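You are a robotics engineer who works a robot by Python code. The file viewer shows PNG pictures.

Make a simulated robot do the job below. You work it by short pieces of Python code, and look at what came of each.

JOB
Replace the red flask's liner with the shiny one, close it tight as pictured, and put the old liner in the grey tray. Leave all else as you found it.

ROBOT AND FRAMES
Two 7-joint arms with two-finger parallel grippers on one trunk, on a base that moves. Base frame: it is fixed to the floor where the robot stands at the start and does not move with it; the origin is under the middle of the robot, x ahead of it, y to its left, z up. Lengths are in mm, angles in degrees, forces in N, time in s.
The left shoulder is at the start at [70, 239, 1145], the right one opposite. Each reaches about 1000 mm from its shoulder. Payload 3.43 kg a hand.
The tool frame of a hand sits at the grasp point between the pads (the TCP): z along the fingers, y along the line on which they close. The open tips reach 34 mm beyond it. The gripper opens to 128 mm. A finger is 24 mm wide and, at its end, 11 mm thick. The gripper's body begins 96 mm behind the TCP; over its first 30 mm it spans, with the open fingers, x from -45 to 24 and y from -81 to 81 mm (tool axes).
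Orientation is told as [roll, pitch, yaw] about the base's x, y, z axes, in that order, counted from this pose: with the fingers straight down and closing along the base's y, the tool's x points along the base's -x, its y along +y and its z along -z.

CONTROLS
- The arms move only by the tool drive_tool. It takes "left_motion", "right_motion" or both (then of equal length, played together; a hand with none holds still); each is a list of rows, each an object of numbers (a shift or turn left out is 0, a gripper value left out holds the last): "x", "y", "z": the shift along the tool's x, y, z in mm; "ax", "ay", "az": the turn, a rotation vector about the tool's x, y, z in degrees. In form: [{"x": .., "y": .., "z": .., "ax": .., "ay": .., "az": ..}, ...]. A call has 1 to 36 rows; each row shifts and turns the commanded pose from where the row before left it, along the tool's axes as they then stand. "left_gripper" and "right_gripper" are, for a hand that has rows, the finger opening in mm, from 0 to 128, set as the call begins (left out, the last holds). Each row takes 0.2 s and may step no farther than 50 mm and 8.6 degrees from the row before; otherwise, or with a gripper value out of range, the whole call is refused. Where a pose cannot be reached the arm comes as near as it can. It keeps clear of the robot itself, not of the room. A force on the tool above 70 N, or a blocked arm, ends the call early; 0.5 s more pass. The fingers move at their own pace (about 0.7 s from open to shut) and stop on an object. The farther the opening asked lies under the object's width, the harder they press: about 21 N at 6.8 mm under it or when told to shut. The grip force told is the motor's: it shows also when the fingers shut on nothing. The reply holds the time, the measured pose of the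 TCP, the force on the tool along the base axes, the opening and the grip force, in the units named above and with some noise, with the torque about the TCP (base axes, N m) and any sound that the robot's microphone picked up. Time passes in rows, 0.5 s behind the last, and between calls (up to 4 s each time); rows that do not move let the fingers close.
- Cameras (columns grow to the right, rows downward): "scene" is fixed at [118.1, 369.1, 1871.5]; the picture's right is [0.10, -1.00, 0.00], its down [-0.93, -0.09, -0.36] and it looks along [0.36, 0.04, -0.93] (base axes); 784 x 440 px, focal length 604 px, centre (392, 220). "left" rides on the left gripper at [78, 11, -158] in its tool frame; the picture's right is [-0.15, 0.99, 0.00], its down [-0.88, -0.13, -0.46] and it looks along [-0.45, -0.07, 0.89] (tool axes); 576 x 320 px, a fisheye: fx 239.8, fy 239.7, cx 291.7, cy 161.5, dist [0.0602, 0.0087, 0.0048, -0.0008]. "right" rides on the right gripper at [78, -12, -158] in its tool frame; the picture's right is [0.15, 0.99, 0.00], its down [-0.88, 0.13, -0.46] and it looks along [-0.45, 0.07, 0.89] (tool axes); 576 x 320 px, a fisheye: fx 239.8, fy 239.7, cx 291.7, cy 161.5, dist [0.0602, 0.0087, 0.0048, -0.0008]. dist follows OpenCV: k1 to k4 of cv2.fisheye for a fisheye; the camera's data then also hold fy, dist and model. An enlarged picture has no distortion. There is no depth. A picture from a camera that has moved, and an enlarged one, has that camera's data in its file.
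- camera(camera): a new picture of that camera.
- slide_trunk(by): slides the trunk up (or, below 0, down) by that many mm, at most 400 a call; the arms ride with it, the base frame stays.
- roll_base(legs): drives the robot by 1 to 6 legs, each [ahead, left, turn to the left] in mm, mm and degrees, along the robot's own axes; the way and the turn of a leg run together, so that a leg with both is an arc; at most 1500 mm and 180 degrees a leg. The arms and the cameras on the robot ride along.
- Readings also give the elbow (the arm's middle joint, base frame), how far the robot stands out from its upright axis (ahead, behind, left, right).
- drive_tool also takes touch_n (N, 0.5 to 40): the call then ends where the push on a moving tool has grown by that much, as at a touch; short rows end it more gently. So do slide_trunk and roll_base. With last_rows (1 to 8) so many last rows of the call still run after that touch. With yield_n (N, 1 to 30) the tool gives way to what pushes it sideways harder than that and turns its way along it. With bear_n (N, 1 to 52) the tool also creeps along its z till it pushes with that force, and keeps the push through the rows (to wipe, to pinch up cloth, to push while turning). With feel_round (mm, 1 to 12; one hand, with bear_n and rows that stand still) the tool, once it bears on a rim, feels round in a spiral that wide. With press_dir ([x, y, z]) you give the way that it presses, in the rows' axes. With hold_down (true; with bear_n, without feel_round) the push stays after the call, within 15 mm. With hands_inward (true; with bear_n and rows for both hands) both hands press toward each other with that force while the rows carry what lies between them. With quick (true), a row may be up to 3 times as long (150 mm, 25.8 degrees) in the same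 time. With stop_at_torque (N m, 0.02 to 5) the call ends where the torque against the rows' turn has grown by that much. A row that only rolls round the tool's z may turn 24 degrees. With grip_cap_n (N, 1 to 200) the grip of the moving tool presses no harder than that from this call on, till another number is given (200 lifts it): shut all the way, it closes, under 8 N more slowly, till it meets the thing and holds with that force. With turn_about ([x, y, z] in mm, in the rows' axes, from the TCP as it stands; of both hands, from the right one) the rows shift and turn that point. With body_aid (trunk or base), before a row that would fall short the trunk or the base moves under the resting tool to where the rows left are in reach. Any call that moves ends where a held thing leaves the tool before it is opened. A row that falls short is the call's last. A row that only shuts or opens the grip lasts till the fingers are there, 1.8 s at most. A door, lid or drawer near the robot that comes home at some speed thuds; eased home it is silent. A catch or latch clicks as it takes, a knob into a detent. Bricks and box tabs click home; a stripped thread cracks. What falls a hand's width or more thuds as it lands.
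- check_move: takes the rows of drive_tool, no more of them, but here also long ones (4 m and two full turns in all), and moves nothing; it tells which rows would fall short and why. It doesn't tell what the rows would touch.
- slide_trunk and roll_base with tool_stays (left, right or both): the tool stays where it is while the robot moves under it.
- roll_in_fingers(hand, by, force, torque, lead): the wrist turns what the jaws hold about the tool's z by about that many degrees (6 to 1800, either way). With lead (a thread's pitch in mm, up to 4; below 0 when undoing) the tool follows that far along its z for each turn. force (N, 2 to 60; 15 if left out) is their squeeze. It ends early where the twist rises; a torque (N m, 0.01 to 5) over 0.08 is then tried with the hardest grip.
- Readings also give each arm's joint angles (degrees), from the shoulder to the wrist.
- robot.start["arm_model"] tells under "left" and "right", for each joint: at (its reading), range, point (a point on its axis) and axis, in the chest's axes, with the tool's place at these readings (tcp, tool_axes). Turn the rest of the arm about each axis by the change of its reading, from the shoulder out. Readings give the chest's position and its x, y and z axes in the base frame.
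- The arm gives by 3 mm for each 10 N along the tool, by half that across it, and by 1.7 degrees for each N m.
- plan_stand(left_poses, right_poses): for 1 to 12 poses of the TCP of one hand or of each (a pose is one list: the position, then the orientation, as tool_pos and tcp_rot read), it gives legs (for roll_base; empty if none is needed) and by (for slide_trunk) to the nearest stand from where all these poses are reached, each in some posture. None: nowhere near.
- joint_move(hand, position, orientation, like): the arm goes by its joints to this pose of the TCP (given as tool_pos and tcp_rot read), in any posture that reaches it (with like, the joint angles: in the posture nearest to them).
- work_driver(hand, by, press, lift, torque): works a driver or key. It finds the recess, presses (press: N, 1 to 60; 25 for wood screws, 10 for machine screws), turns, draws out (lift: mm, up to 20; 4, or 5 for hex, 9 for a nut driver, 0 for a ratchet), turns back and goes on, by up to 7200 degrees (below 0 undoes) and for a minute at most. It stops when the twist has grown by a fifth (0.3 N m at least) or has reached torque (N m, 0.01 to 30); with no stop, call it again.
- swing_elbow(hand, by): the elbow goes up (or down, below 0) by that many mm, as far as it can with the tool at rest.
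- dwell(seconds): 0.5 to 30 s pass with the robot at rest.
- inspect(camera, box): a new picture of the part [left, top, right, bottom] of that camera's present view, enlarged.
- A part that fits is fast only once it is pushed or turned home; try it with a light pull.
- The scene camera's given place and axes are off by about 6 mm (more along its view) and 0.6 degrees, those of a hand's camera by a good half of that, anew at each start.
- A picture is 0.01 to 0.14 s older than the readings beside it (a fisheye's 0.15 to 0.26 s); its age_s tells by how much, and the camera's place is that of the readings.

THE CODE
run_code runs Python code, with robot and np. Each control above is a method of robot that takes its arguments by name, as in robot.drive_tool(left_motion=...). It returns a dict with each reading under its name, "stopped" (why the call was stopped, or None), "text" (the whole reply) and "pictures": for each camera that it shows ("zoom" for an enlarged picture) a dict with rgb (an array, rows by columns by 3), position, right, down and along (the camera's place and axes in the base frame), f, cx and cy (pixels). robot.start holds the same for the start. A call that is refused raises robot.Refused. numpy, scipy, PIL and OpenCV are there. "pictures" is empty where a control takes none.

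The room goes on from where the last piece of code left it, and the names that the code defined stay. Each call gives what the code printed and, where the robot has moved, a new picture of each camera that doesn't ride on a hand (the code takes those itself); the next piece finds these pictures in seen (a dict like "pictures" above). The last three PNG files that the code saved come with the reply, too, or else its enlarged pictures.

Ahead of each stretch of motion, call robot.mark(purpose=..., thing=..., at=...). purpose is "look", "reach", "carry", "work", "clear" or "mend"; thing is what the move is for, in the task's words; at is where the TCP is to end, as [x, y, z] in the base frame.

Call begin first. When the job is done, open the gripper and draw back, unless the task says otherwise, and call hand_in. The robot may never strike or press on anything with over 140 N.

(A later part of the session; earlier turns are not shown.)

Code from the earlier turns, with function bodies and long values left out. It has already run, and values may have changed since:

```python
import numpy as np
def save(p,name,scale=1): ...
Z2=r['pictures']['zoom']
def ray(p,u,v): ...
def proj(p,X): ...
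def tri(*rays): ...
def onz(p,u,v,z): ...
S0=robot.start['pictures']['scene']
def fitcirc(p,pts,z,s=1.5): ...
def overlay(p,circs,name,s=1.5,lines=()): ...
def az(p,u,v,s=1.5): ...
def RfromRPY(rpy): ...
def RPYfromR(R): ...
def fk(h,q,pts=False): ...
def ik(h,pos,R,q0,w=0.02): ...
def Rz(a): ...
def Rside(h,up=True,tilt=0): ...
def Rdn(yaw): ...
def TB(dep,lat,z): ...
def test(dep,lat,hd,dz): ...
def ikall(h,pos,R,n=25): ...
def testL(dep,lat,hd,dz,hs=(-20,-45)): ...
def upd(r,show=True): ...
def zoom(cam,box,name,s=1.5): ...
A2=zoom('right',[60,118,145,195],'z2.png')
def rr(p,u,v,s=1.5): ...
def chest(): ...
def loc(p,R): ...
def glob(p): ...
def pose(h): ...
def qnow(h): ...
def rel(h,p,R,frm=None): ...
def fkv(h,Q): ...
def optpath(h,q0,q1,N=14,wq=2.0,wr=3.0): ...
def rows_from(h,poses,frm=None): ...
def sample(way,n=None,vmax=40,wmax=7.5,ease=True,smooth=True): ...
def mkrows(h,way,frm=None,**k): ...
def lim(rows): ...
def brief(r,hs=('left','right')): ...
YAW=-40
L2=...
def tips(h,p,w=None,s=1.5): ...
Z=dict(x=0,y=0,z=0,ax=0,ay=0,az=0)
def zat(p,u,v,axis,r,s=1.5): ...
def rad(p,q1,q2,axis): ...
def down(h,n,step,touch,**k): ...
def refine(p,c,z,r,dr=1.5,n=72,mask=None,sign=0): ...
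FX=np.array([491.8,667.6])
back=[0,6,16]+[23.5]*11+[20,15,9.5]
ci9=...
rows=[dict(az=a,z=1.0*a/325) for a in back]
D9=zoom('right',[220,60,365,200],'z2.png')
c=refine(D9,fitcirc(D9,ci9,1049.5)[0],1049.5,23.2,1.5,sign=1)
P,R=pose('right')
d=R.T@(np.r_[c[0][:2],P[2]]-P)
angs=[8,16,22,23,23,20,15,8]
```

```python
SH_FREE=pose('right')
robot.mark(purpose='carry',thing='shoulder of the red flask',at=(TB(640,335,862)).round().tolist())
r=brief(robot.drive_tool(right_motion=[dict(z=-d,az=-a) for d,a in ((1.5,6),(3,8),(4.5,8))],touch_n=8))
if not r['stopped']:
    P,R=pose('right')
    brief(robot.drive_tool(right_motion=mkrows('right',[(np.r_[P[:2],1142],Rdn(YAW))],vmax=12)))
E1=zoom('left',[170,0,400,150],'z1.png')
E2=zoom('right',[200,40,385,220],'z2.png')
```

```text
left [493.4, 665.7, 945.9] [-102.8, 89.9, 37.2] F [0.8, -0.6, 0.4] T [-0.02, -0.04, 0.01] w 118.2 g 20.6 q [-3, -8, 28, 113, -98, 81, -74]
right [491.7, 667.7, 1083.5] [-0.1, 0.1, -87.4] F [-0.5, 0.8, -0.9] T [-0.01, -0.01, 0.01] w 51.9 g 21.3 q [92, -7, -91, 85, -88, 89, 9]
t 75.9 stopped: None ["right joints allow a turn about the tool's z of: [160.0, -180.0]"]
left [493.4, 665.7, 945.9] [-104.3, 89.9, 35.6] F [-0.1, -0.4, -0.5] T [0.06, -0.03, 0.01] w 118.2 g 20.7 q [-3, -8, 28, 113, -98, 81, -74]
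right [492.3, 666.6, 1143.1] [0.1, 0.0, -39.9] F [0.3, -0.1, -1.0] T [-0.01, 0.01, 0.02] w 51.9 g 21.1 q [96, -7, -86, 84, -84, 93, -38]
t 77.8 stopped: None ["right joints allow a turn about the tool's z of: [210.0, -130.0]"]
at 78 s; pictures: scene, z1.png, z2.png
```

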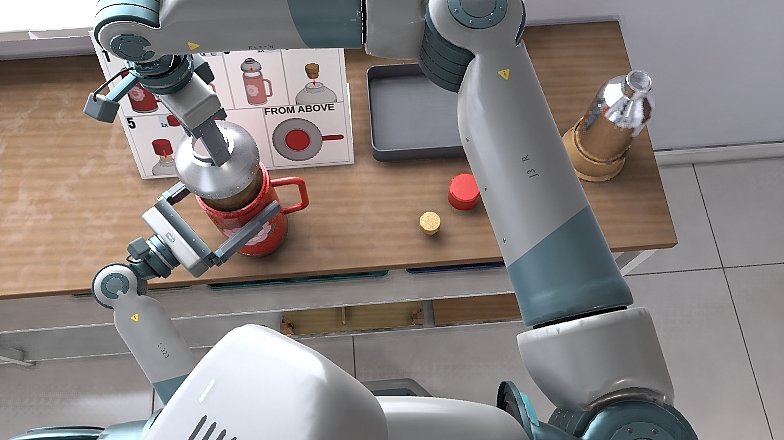

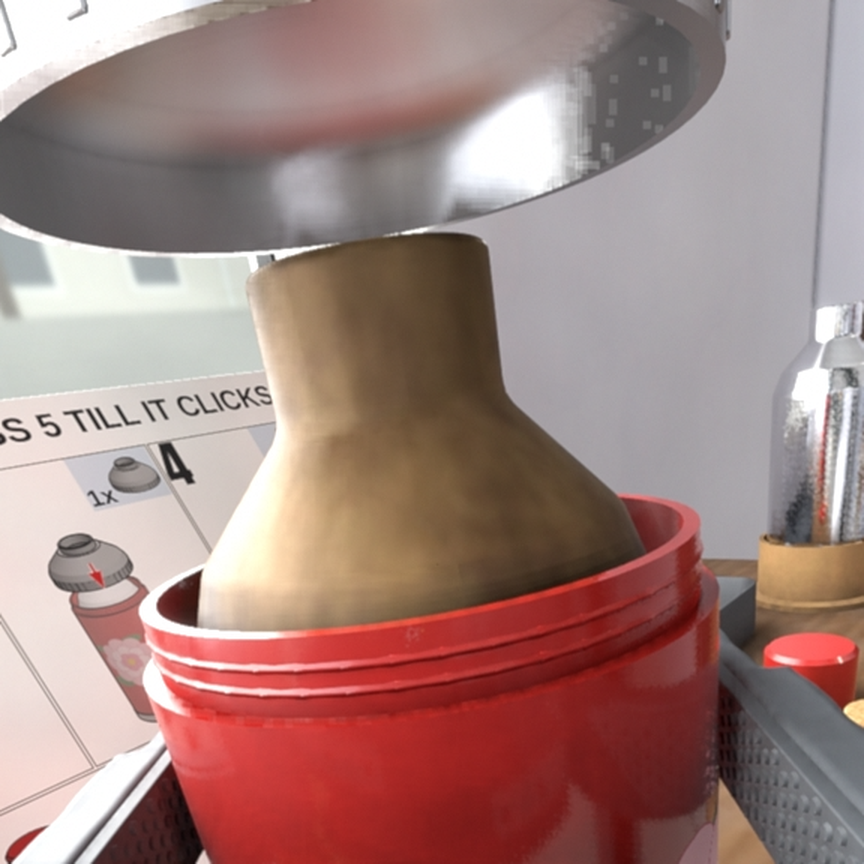

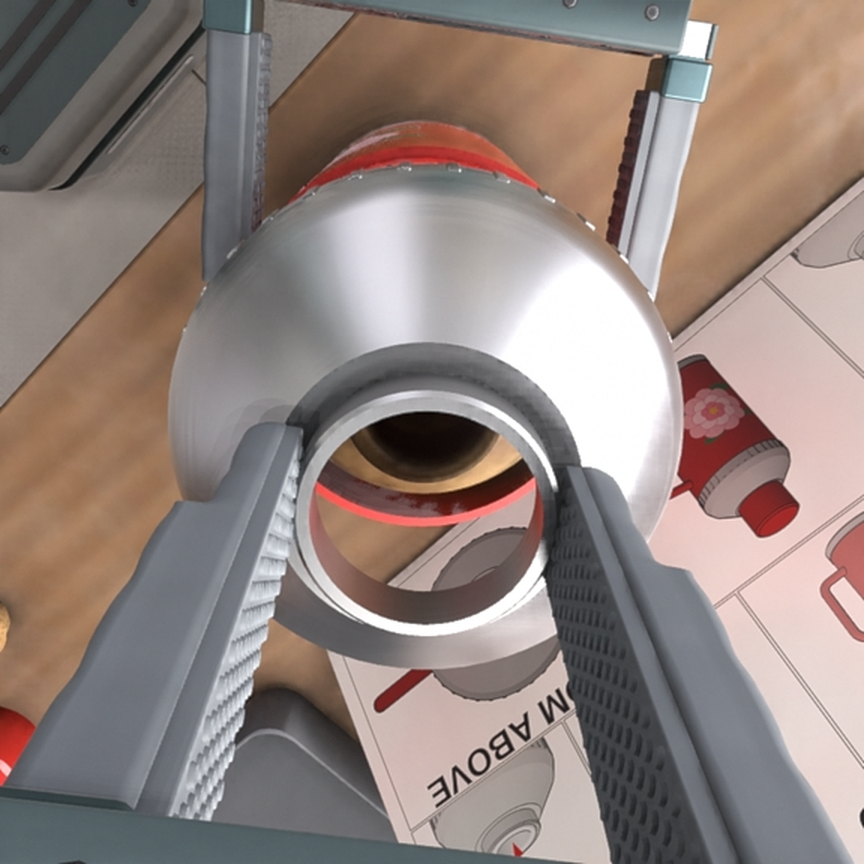

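```python
print('neck r',rad(E1,(252,310),(495,310),FX),'neck low',zat(E1,395,415,FX,21.5),'top',zat(E1,370,238,FX,21),'rim top',zat(E1,420,617,FX,57),'thread r',rad(E1,(143,610),(702,530),FX))
SH_AT=TB(640,340,778); tgt=SH_AT+np.array([0,0,84+9])
way=[(TB(610,470,1143),Rdn(YAW)),(TB(632,365,1060),Rdn(YAW)),(tgt+[0,0,60],Rdn(YAW)),(tgt,Rdn(YAW))]
rows=mkrows('right',way,vmax=34); print(lim(rows))
brief(robot.drive_tool(right_motion=rows),['right'])
brief(down('right',12,1.5,3),['right'])
E3=zoom('right',[200,40,385,220],'z2.png')
```

```text
neck r 21.6 neck low 1020.8 top 1045.4 rim top 996.2 thread r 55.9
(14, np.float64(38.4), np.float64(0.0))
right [571.9, 446.8, 872.2] [0.0, 0.0, -40.0] F [-0.3, 0.2, -1.0] T [0.0, -0.03, 0.0] w 51.9 g 20.5 q [74, 21, -100, 98, -107, 77, -50]
t 81.1 stopped: None ["right joints allow a turn about the tool's z of: [250.0, -120.0]"]
right [570.6, 447.1, 865.8] [0.0, 0.0, -40.0] F [-0.2, -0.6, -0.4] T [0.02, 0.0, -0.02] w 51.9 g 20.9 q [74, 21, -100, 97, -108, 77, -50]
t 82.8 stopped: stopped in row 6 (right hand): the force on the tool changed by as much as was asked; the commanded pose now lies on the row's line, as far along as the tool got ["right joints allow a turn about the tool's z of: [250.0, -120.0]", "stopped in row 6 (right hand): the force on the tool changed by as much as was asked; the commanded pose now lies on the row's line, as far along as the tool got"]
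at 83 s; pictures: scene, z2.png
```

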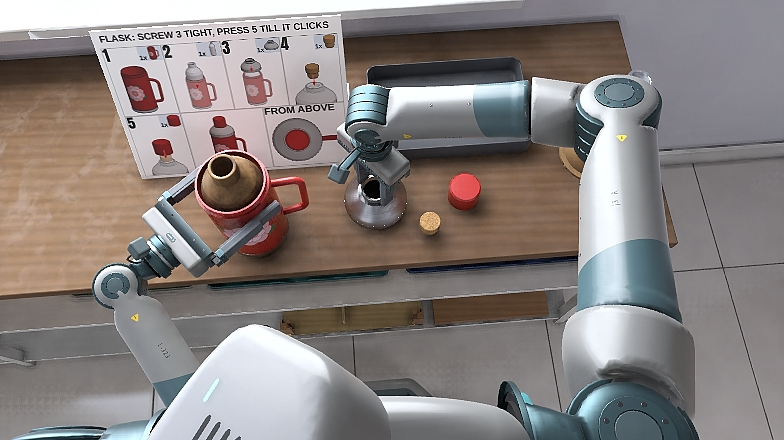

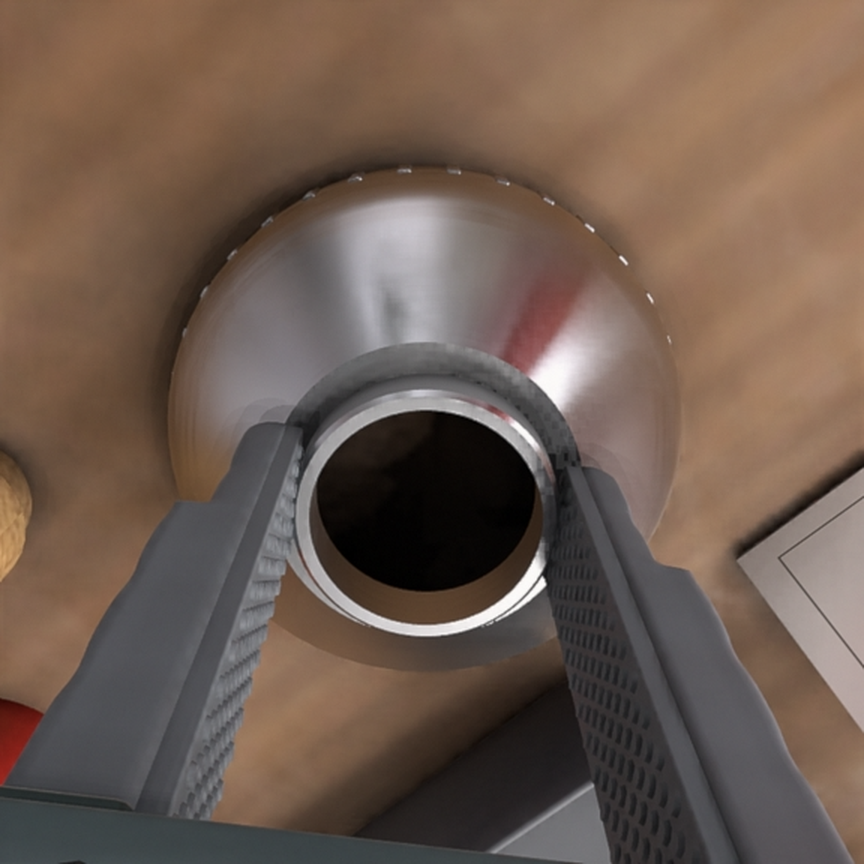

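```python
SH_SET=pose('right')
F1=zoom('scene',[190,35,236,61],'z1.png',1.2)
L3=robot.camera(camera='left')['pictures']['left']; save(L3,'l.png',2)
X,_=tri(ray(S0,212,48),ray(L2,360/2,160/2)); u,v=proj(L3,X)[0]; print(X,u,v)
F2=zoom('left',[u-22,v-22,u+22,v+22],'z2.png',1.2)
```

```text
[ 735.87  735.01 1006.43] 136.36365734262435 96.20025728839262
at 83 s; pictures: z1.png, l.png, z2.png
```

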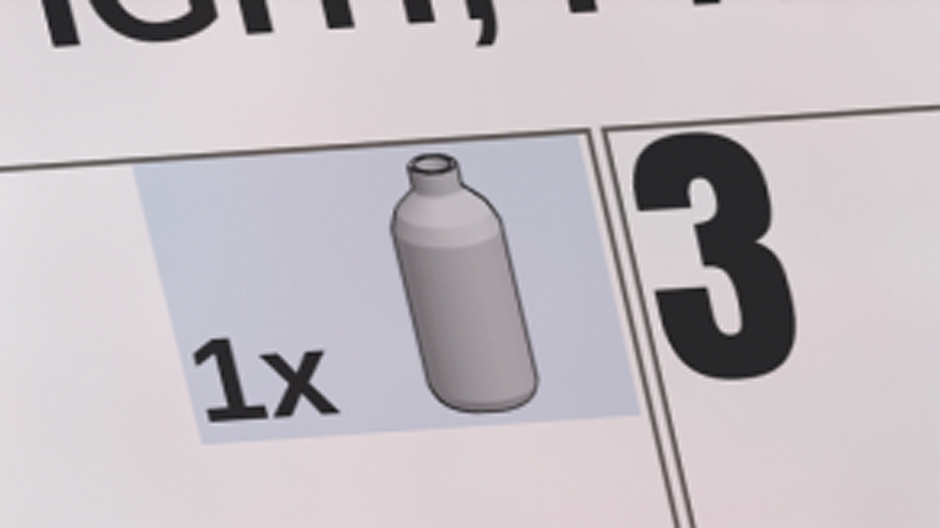

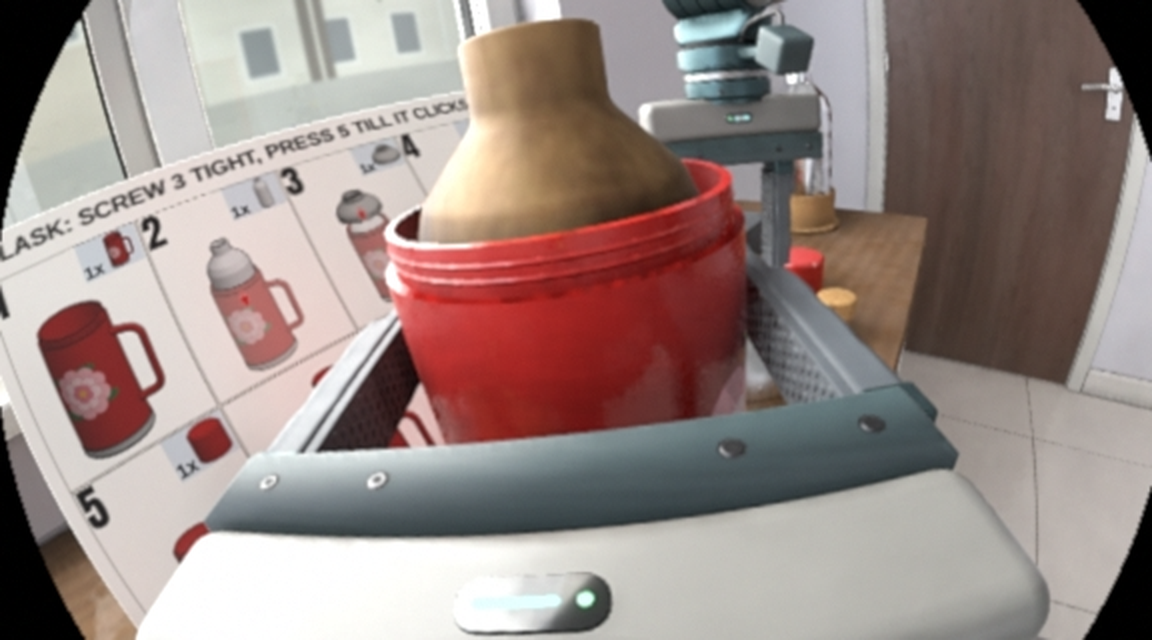

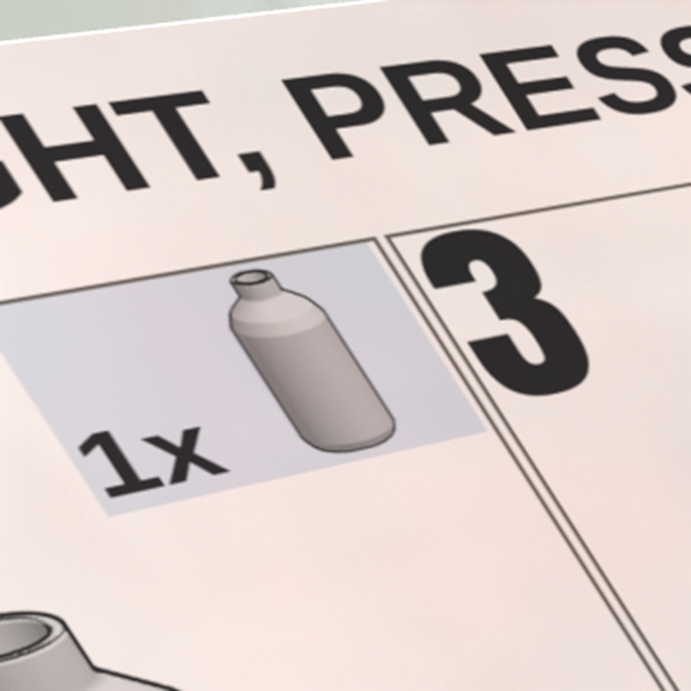

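```python
robot.mark(purpose='clear',thing='shoulder of the red flask',at=[571,447,866])
brief(robot.drive_tool(right_motion=[Z],right_gripper=70),['right'])
P,R=pose('right')
robot.mark(purpose='reach',thing='old liner',at=[492,667,1057])
way=[(P+[0,0,45],Rdn(YAW)),(TB(632,365,1030),Rdn(YAW)),(TB(612,470,1105),Rdn(YAW)),(np.r_[FX,1104]+TB(0,-12,0),Rdn(YAW)),(np.r_[FX,1084],Rdn(YAW))]
rows=mkrows('right',way); print(lim(rows))
brief(robot.drive_tool(right_motion=rows),['right'])
G1=zoom('right',[220,60,365,200],'z1.png')
G2=zoom('left',[170,0,400,150],'z2.png')
```

```text
right [570.2, 448.2, 865.7] [-0.1, 0.1, -40.0] F [0.0, 0.1, -0.2] T [0.01, -0.01, -0.03] w 69.8 g 0.0 q [74, 21, -100, 97, -108, 77, -50]
t 84.2 stopped: None ["right joints allow a turn about the tool's z of: [250.0, -120.0]"]
(12, np.float64(43.5), np.float64(0.1))
right [491.0, 665.3, 1084.1] [-0.1, 0.1, -40.1] F [-0.1, -0.1, 0.7] T [0.0, 0.02, 0.0] w 69.8 g 0.1 q [91, -7, -89, 85, -89, 91, -38]
t 87.0 stopped: None ["right joints allow a turn about the tool's z of: [210.0, -130.0]"]
at 87 s; pictures: scene, z1.png, z2.png
```

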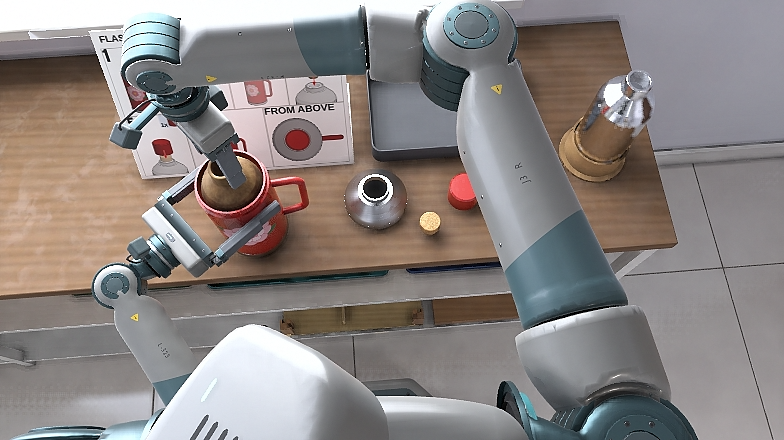

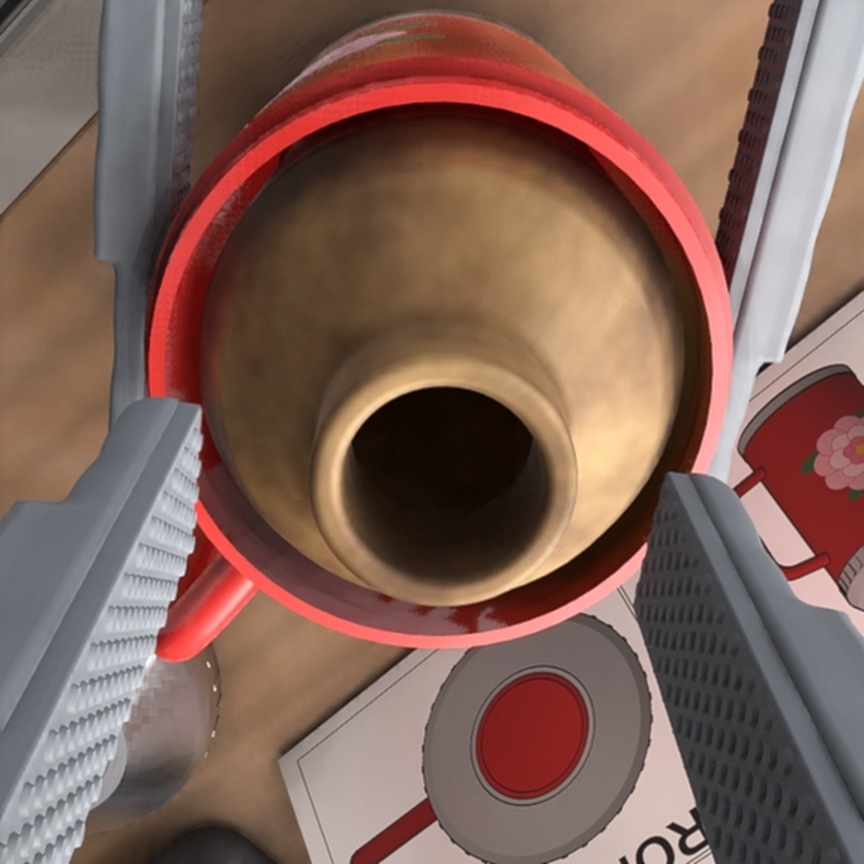

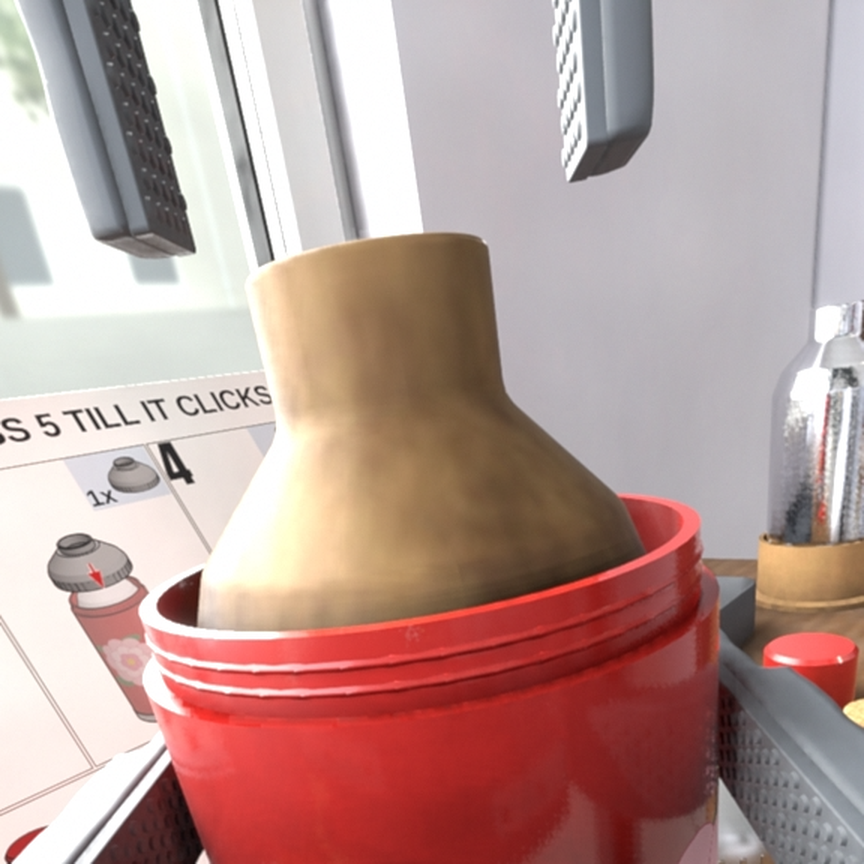

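```python
nk=[(311,480),(330,415),(380,368),(444,352),(508,369),(558,417),(577,480),(558,545),(508,590),(444,606),(380,589),(330,545)]
cn,_=fitcirc(G1,nk,1042.5); print('neck',cn,_)
ri=[(163,375),(200,237),(300,140),(440,101),(575,140),(675,240),(711,370),(590,598),(440,636),(290,590)]
cr=refine(G1,fitcirc(G1,ri,995)[0],995,53,1.5,sign=1); print('rim in',fitcirc(G1,ri,995),cr)
rows=mkrows('right',[(np.r_[cn[:2],1057.5],Rdn(YAW))],n=3)
brief(robot.drive_tool(right_motion=rows,right_gripper=56),['right'])
G3=zoom('left',[170,0,400,150],'z2.png')
P,R=pose('right')
print(robot.check_move(right_motion=rows_from('right',[(np.r_[cr[0][:2],1290],Rdn(YAW)),(TB(700,400,1290),Rdn(YAW)),(TB(810,240,1200),Rdn(YAW)),(TB(830,200,1050),Rdn(YAW))]))['text'])
```

```text
neck [491.32 668.99  21.52] 0.3011616083113502
rim in (array([490.8 , 668.41,  52.66]), np.float64(1.1760273038733047)) (array([490.58, 668.56,  52.62]), 69, 0.05)
right [492.0, 670.1, 1057.7] [0.2, -0.5, -40.1] F [-0.1, 0.1, 0.1] T [0.0, 0.02, 0.01] w 56.0 g 0.1 q [89, -8, -91, 84, -92, 89, -38]
t 88.5 stopped: None ["right joints allow a turn about the tool's z of: [210.0, -130.0]"]
every row is in reach
at 89 s; pictures: scene, z2.png
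```

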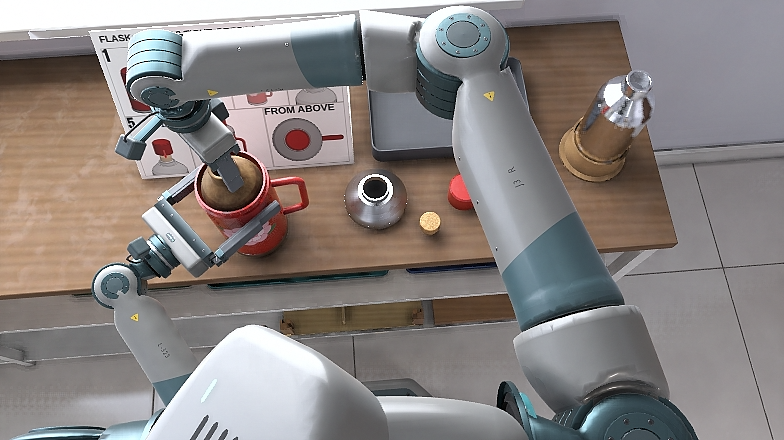

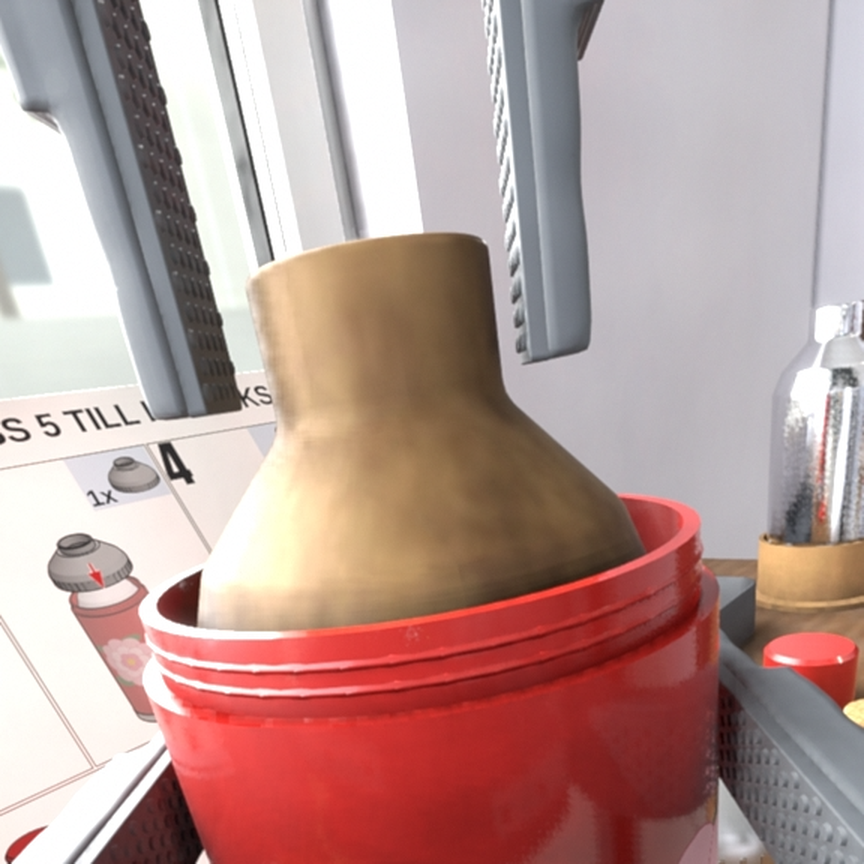

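```python
P,R=pose('right')
brief(robot.drive_tool(right_motion=[rel('right',P+[-0.6,-1.0,-1.5],R)],right_gripper=0),['right'])
OLD_P,OLD_R=pose('right')
G4=zoom('right',[220,60,365,200],'z1.png')
robot.mark(purpose='carry',thing='old liner',at=[785,320,1048])
P,R=pose('right')
rows=rows_from('right',[(np.r_[P[:2],P[2]+d],R) for d in (3,9,20,36,56,78,100,122,144,166,188,208,222,228)])
brief(robot.drive_tool(right_motion=rows))
G5=zoom('left',[170,0,400,150],'z2.png')
G6=zoom('right',[220,60,365,200],'z3.png')
```

```text
right [490.1, 669.6, 1057.8] [0.3, -0.4, -39.9] F [-0.4, -0.2, 1.8] T [0.01, -0.06, 0.01] w 43.9 g 21.2 q [89, -7, -91, 85, -92, 89, -38]
t 89.5 stopped: None ["right joints allow a turn about the tool's z of: [210.0, -130.0]"]
left [493.8, 666.0, 946.6] [-91.8, 89.9, 48.0] F [0.4, -0.6, -0.4] T [0.04, 0.01, 0.03] w 118.2 g 21.2 q [-3, -8, 28, 113, -98, 81, -74]
right [490.9, 668.0, 1285.4] [0.3, -0.3, -39.9] F [-0.3, -0.2, -3.4] T [0.01, 0.01, -0.02] w 43.8 g 20.7 q [109, -9, -80, 76, -74, 101, -43]
t 92.9 stopped: None ["right joints allow a turn about the tool's z of: [230.0, -130.0]"]
at 93 s; pictures: scene, z1.png, z2.png, z3.png
```

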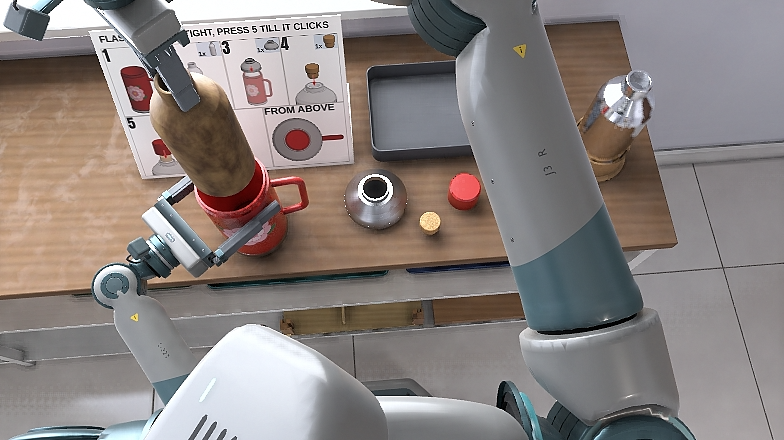

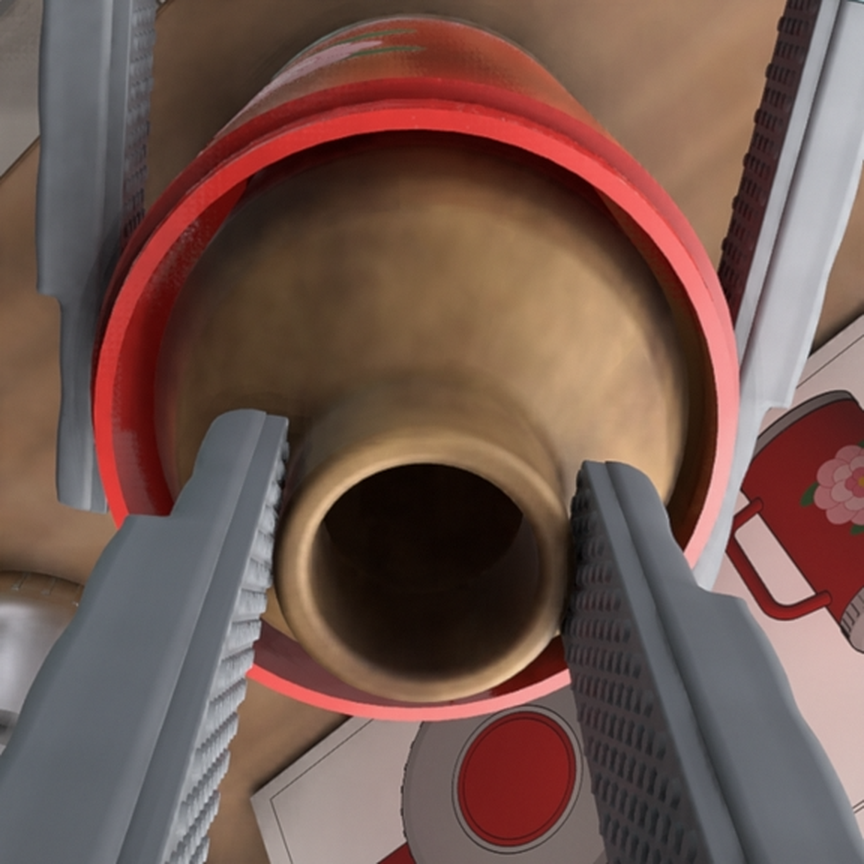

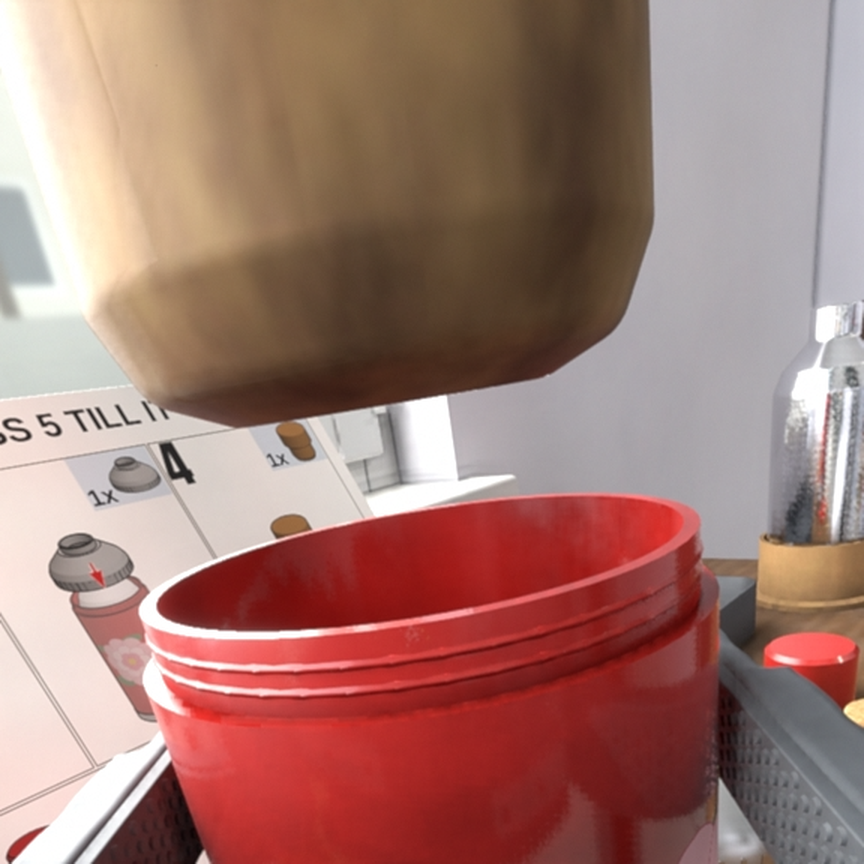

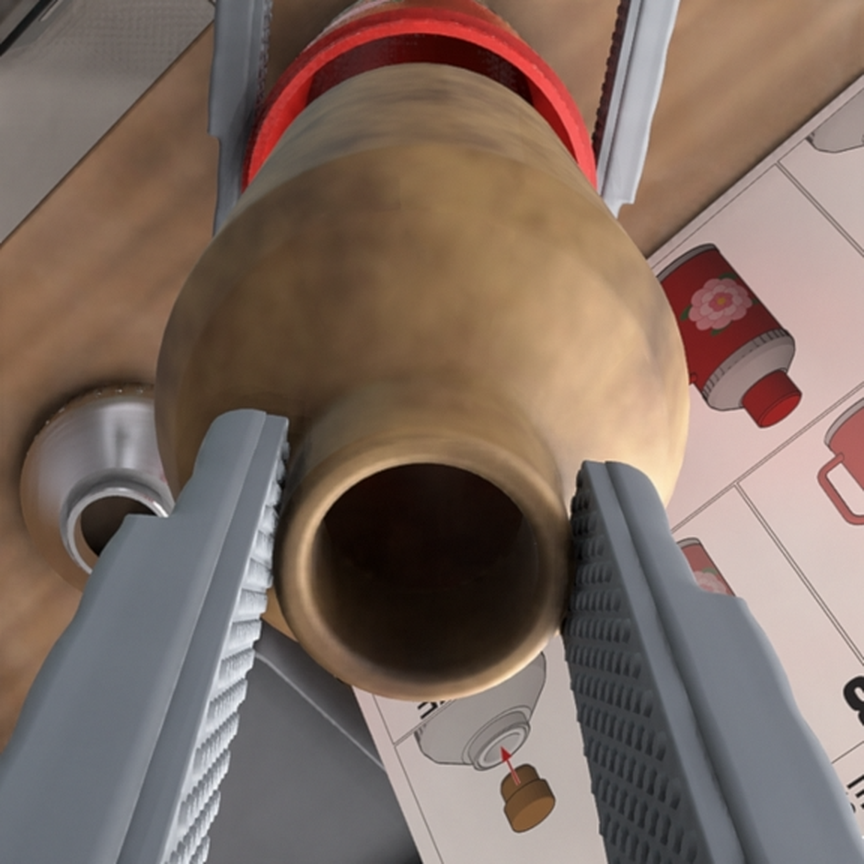

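```python
print('flat r',rad(G5,(232,427),(548,377),FX),'bottom z',zat(G5,390,403,FX,0.1),'body r',rad(G5,(60,230),(653,150),FX))
o,d=rr(G5,390,403); print('bottom z', o[2]+d[2]/np.hypot(d[0],d[1])*158)
OLD_AT=TB(828,185,782); tgt=OLD_AT+np.array([0,0,264.5+14])
way=[(TB(615,470,1285),Rdn(YAW)),(TB(700,290,1240),Rdn(YAW)),(TB(810,198,1160),Rdn(YAW)),(tgt+[0,0,40],Rdn(YAW)),(tgt,Rdn(YAW))]
rows=mkrows('right',way,vmax=32); print(lim(rows))
ck=robot.check_move(right_motion=rows)['text']; print(ck)
if 'every row' in ck:
    brief(robot.drive_tool(right_motion=rows),['right'])
    H1=robot.camera(camera='right')['pictures']['right']; save(H1,'r.png',2)
    H2=robot.camera(camera='left')['pictures']['left']; save(H2,'l.png',2)
```

```text
flat r 30.1 bottom z 1022.4 body r 48.8
bottom z 1022.3645000955784
(20, np.float64(33.8), np.float64(0.1))
every row is in reach
right [783.3, 327.4, 1058.6] [-0.1, 0.0, -39.9] F [-0.1, 0.1, -2.8] T [0.01, -0.01, -0.02] w 43.8 g 20.9 q [90, 27, -93, 69, -89, 87, -88]
t 97.9 stopped: None ["right joints allow a turn about the tool's z of: [260.0, -80.0]"]
at 98 s; pictures: scene, r.png, l.png
```

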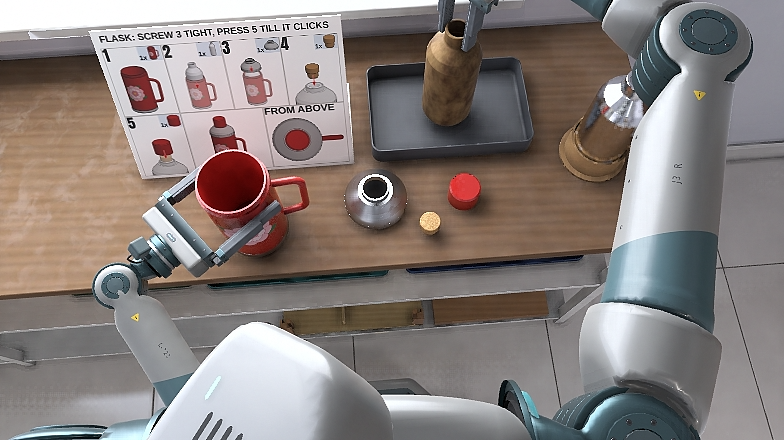

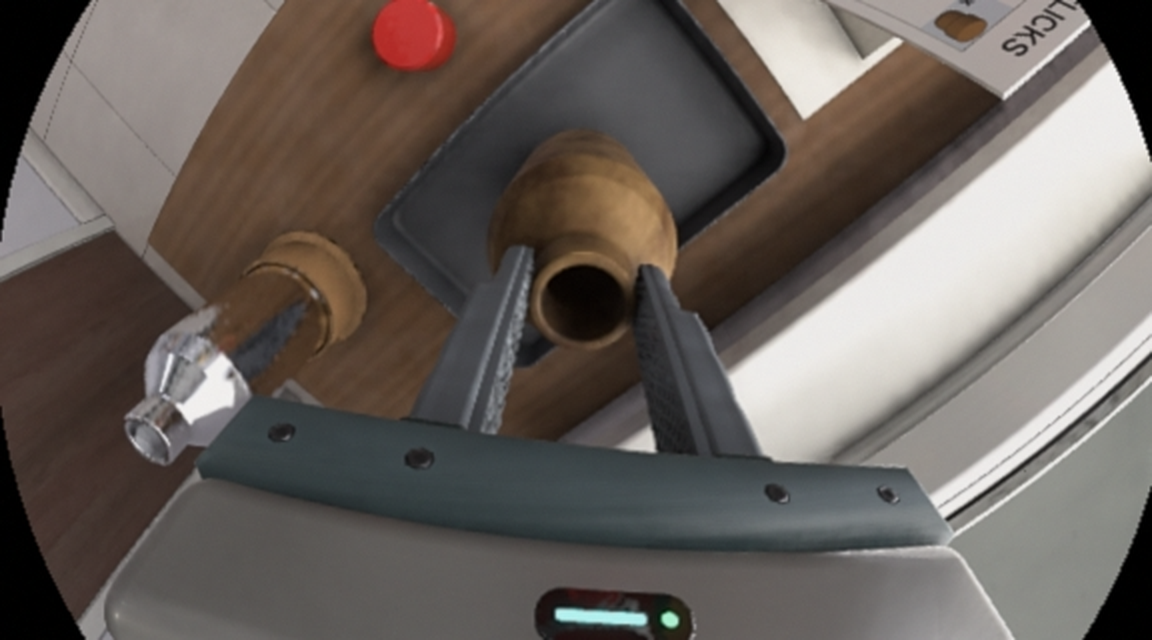

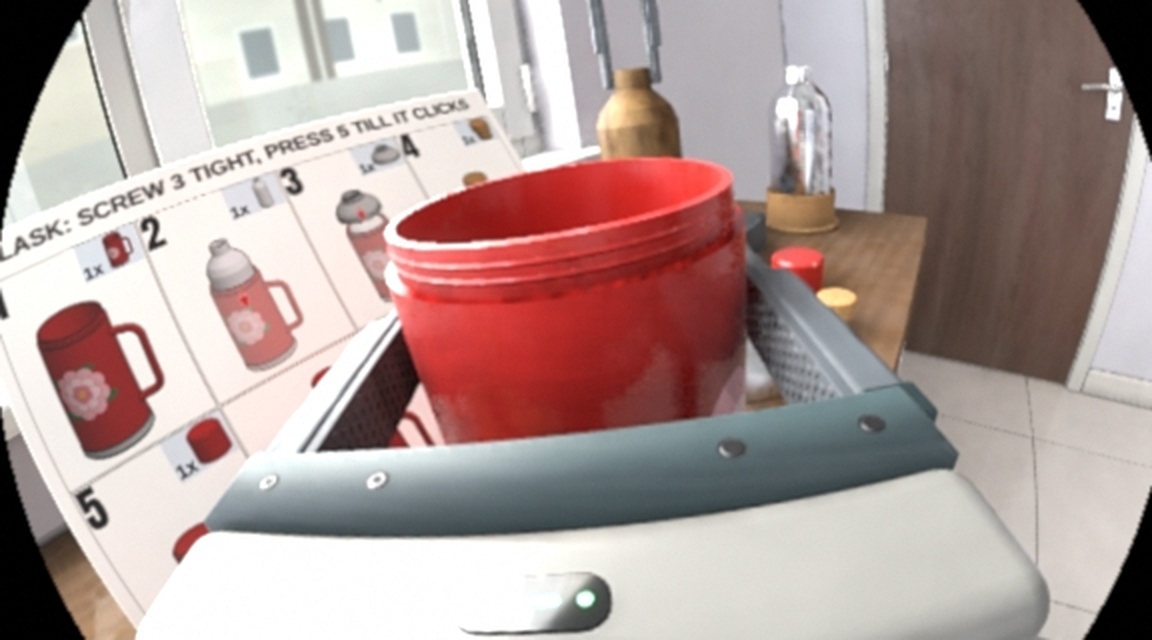

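```python
brief(down('right',16,1.5,4),['right'])
H3=zoom('scene',[180,135,320,225],'z1.png')
H4=zoom('right',[55,180,125,245],'z2.png')
```

```text
right [785.0, 327.4, 1050.8] [-0.1, 0.0, -39.9] F [-0.3, -0.6, -0.9] T [-0.01, -0.02, -0.03] w 43.8 g 20.9 q [90, 26, -93, 68, -89, 87, -88]
t 100.4 stopped: stopped in row 10 (right hand): the force on the tool changed by as much as was asked; the commanded pose now lies on the row's line, as far along as the tool got ["right joints allow a turn about the tool's z of: [260.0, -80.0]", "stopped in row 10 (right hand): the force on the tool changed by as much as was asked; the commanded pose now lies on the row's line, as far along as the tool got"]
at 100 s; pictures: scene, z1.png, z2.png
```

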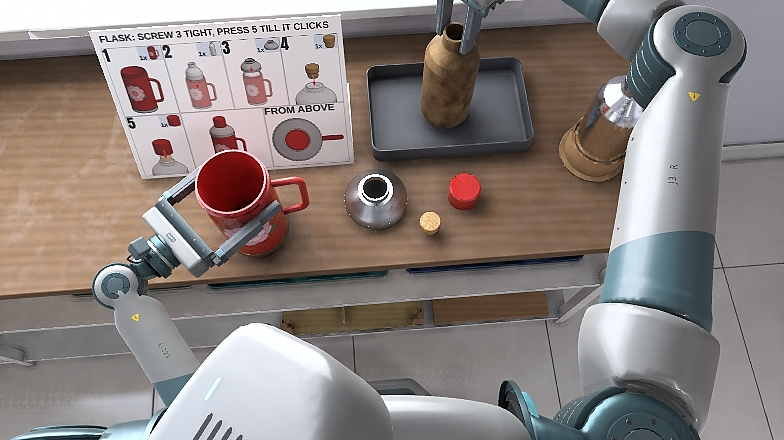

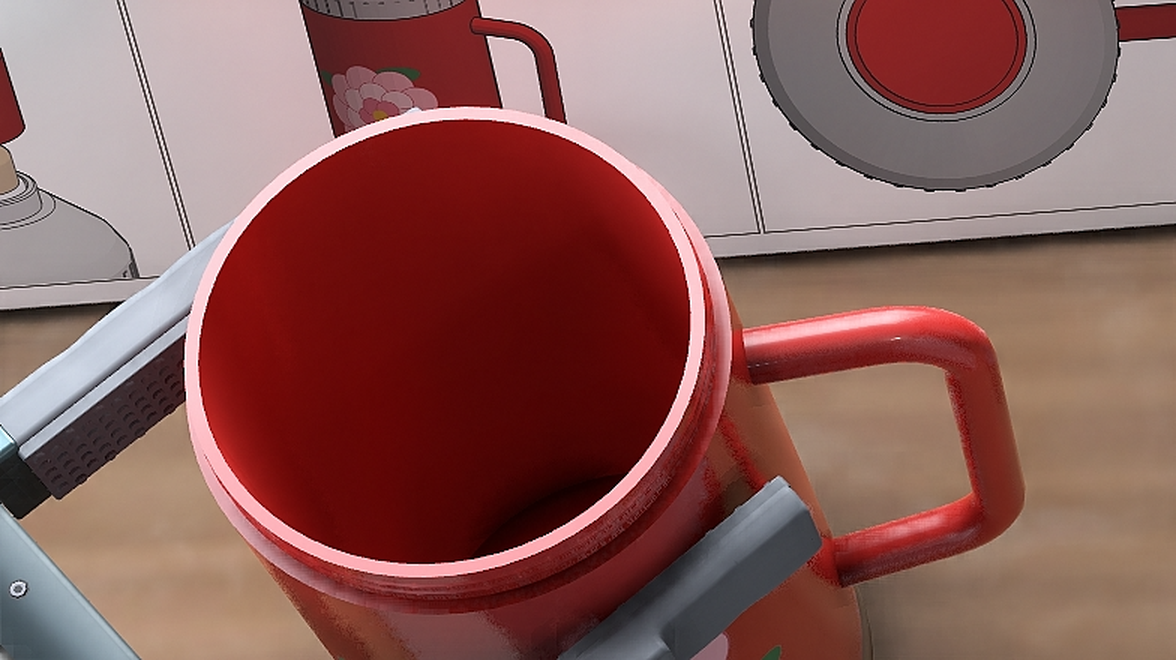

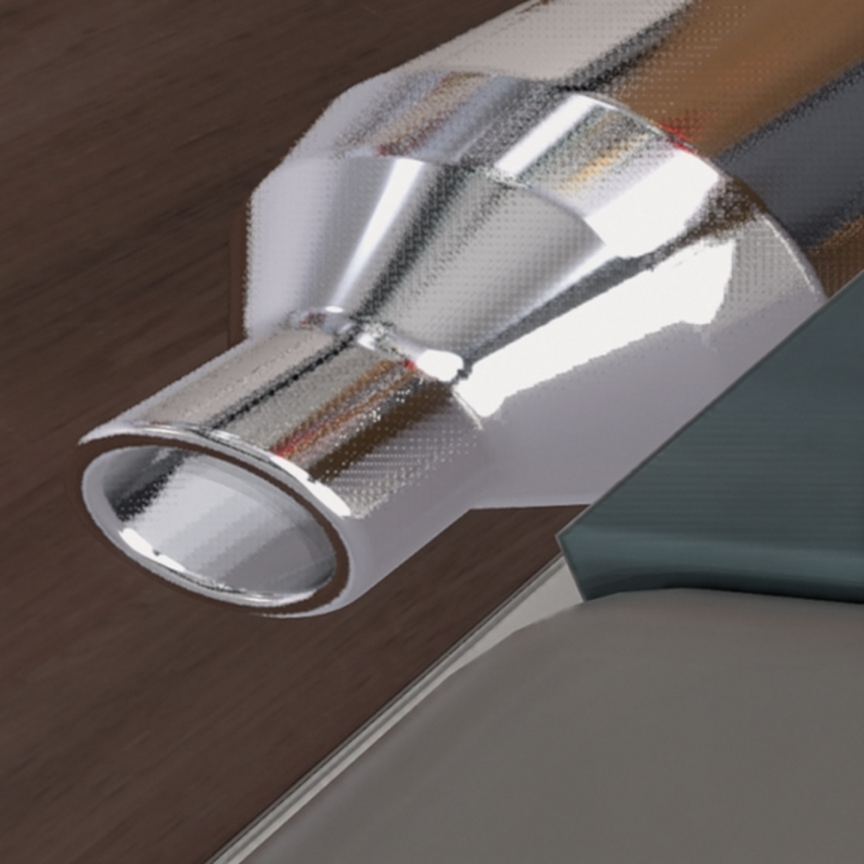

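```python
Ha=zoom('right',[220,60,365,200],'z1.png')
robot.mark(purpose='clear',thing='old liner',at=[785,327,1051])
brief(robot.drive_tool(right_motion=[Z],right_gripper=68),['right'])
Hb=zoom('right',[220,60,365,200],'z2.png')
print(tri(rr(H4,210,521),rr(A2,146,624)),tri(rr(H4,210,521),rr(A2,146,624),rr(Z2,721,135)))
```

```text
right [784.0, 327.7, 1048.6] [-0.2, 0.0, -39.9] F [0.8, -0.3, 0.1] T [-0.04, 0.02, -0.02] w 67.7 g 0.2 q [90, 26, -93, 68, -89, 87, -88]
t 100.9 stopped: None ["right joints allow a turn about the tool's z of: [260.0, -80.0]"]
(array([ 718.98,   22.1 , 1036.27]), [0.1, 0.1]) (array([ 719.65,   22.55, 1037.07]), [0.9, 1.0, 1.9])
at 101 s; pictures: scene, z1.png, z2.png
```

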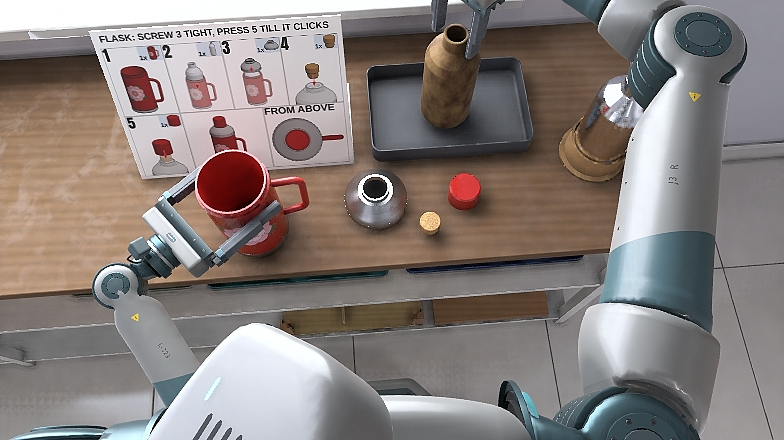

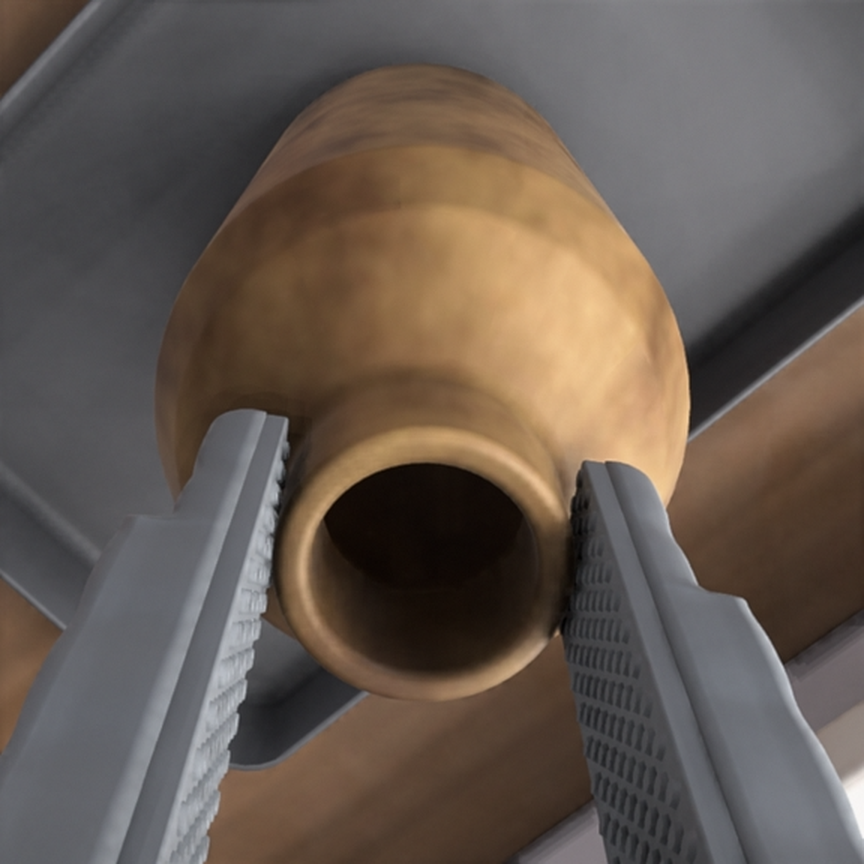

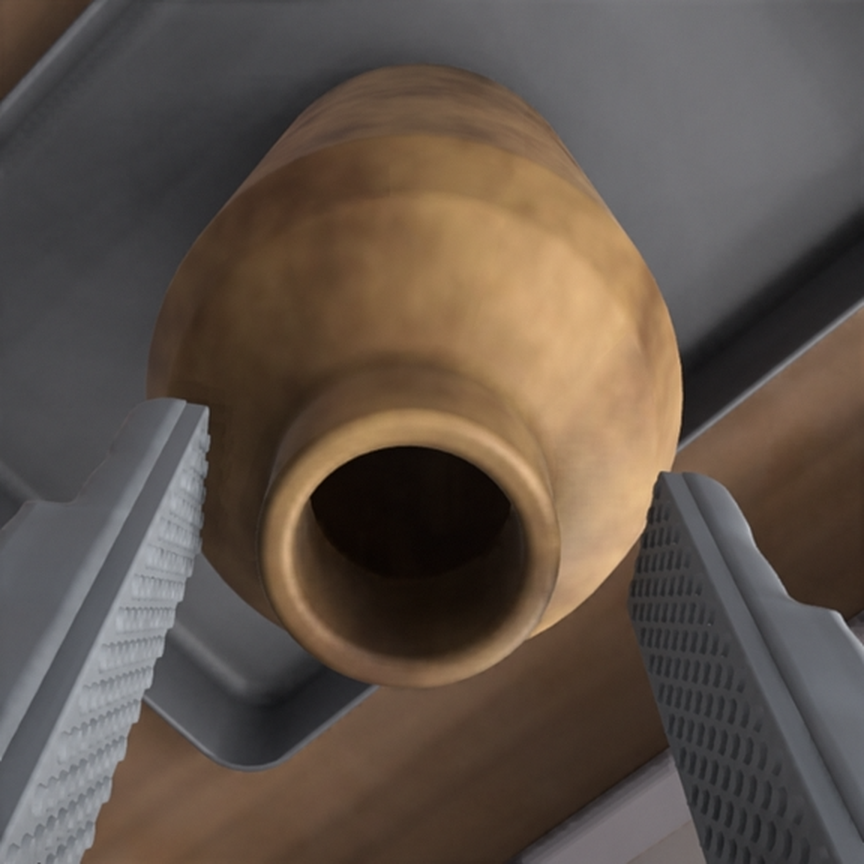

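```python
Hc=zoom('right',[220,60,365,200],'z3.png')
dif=np.abs(Hc['rgb'].astype(float)-Hb['rgb']).mean(); print('diff',dif,np.abs(Ha['rgb'].astype(float)-Hb['rgb']).mean())
if dif<6:
    NL=np.array([719.5,22.0])
    P,R=pose('right')
    robot.mark(purpose='reach',thing='shiny liner',at=[719,22,1050])
    way=[(P+[0,0,45],Rdn(YAW)),(np.r_[P[:2]*0.85+NL*0.15,1112],Rdn(YAW)),(np.r_[P[:2]*0.12+NL*0.88,1108],Rdn(YAW)),(np.r_[NL,1082],Rdn(YAW))]
    rows=mkrows('right',way); print(lim(rows))
    ck=robot.check_move(right_motion=rows)['text']; print(ck)
    if 'every row' in ck:
        brief(robot.drive_tool(right_motion=rows),['right'])
        I1=zoom('right',[220,60,365,200],'z1.png')
        u,v=proj(H2,np.r_[NL,950])[0]
        I2=zoom('left',[u-45,u*0+20,u+45,125],'z2.png')
```

```text
diff 7.124711652842078 20.17432846257716
at 101 s; pictures: z3.png
```

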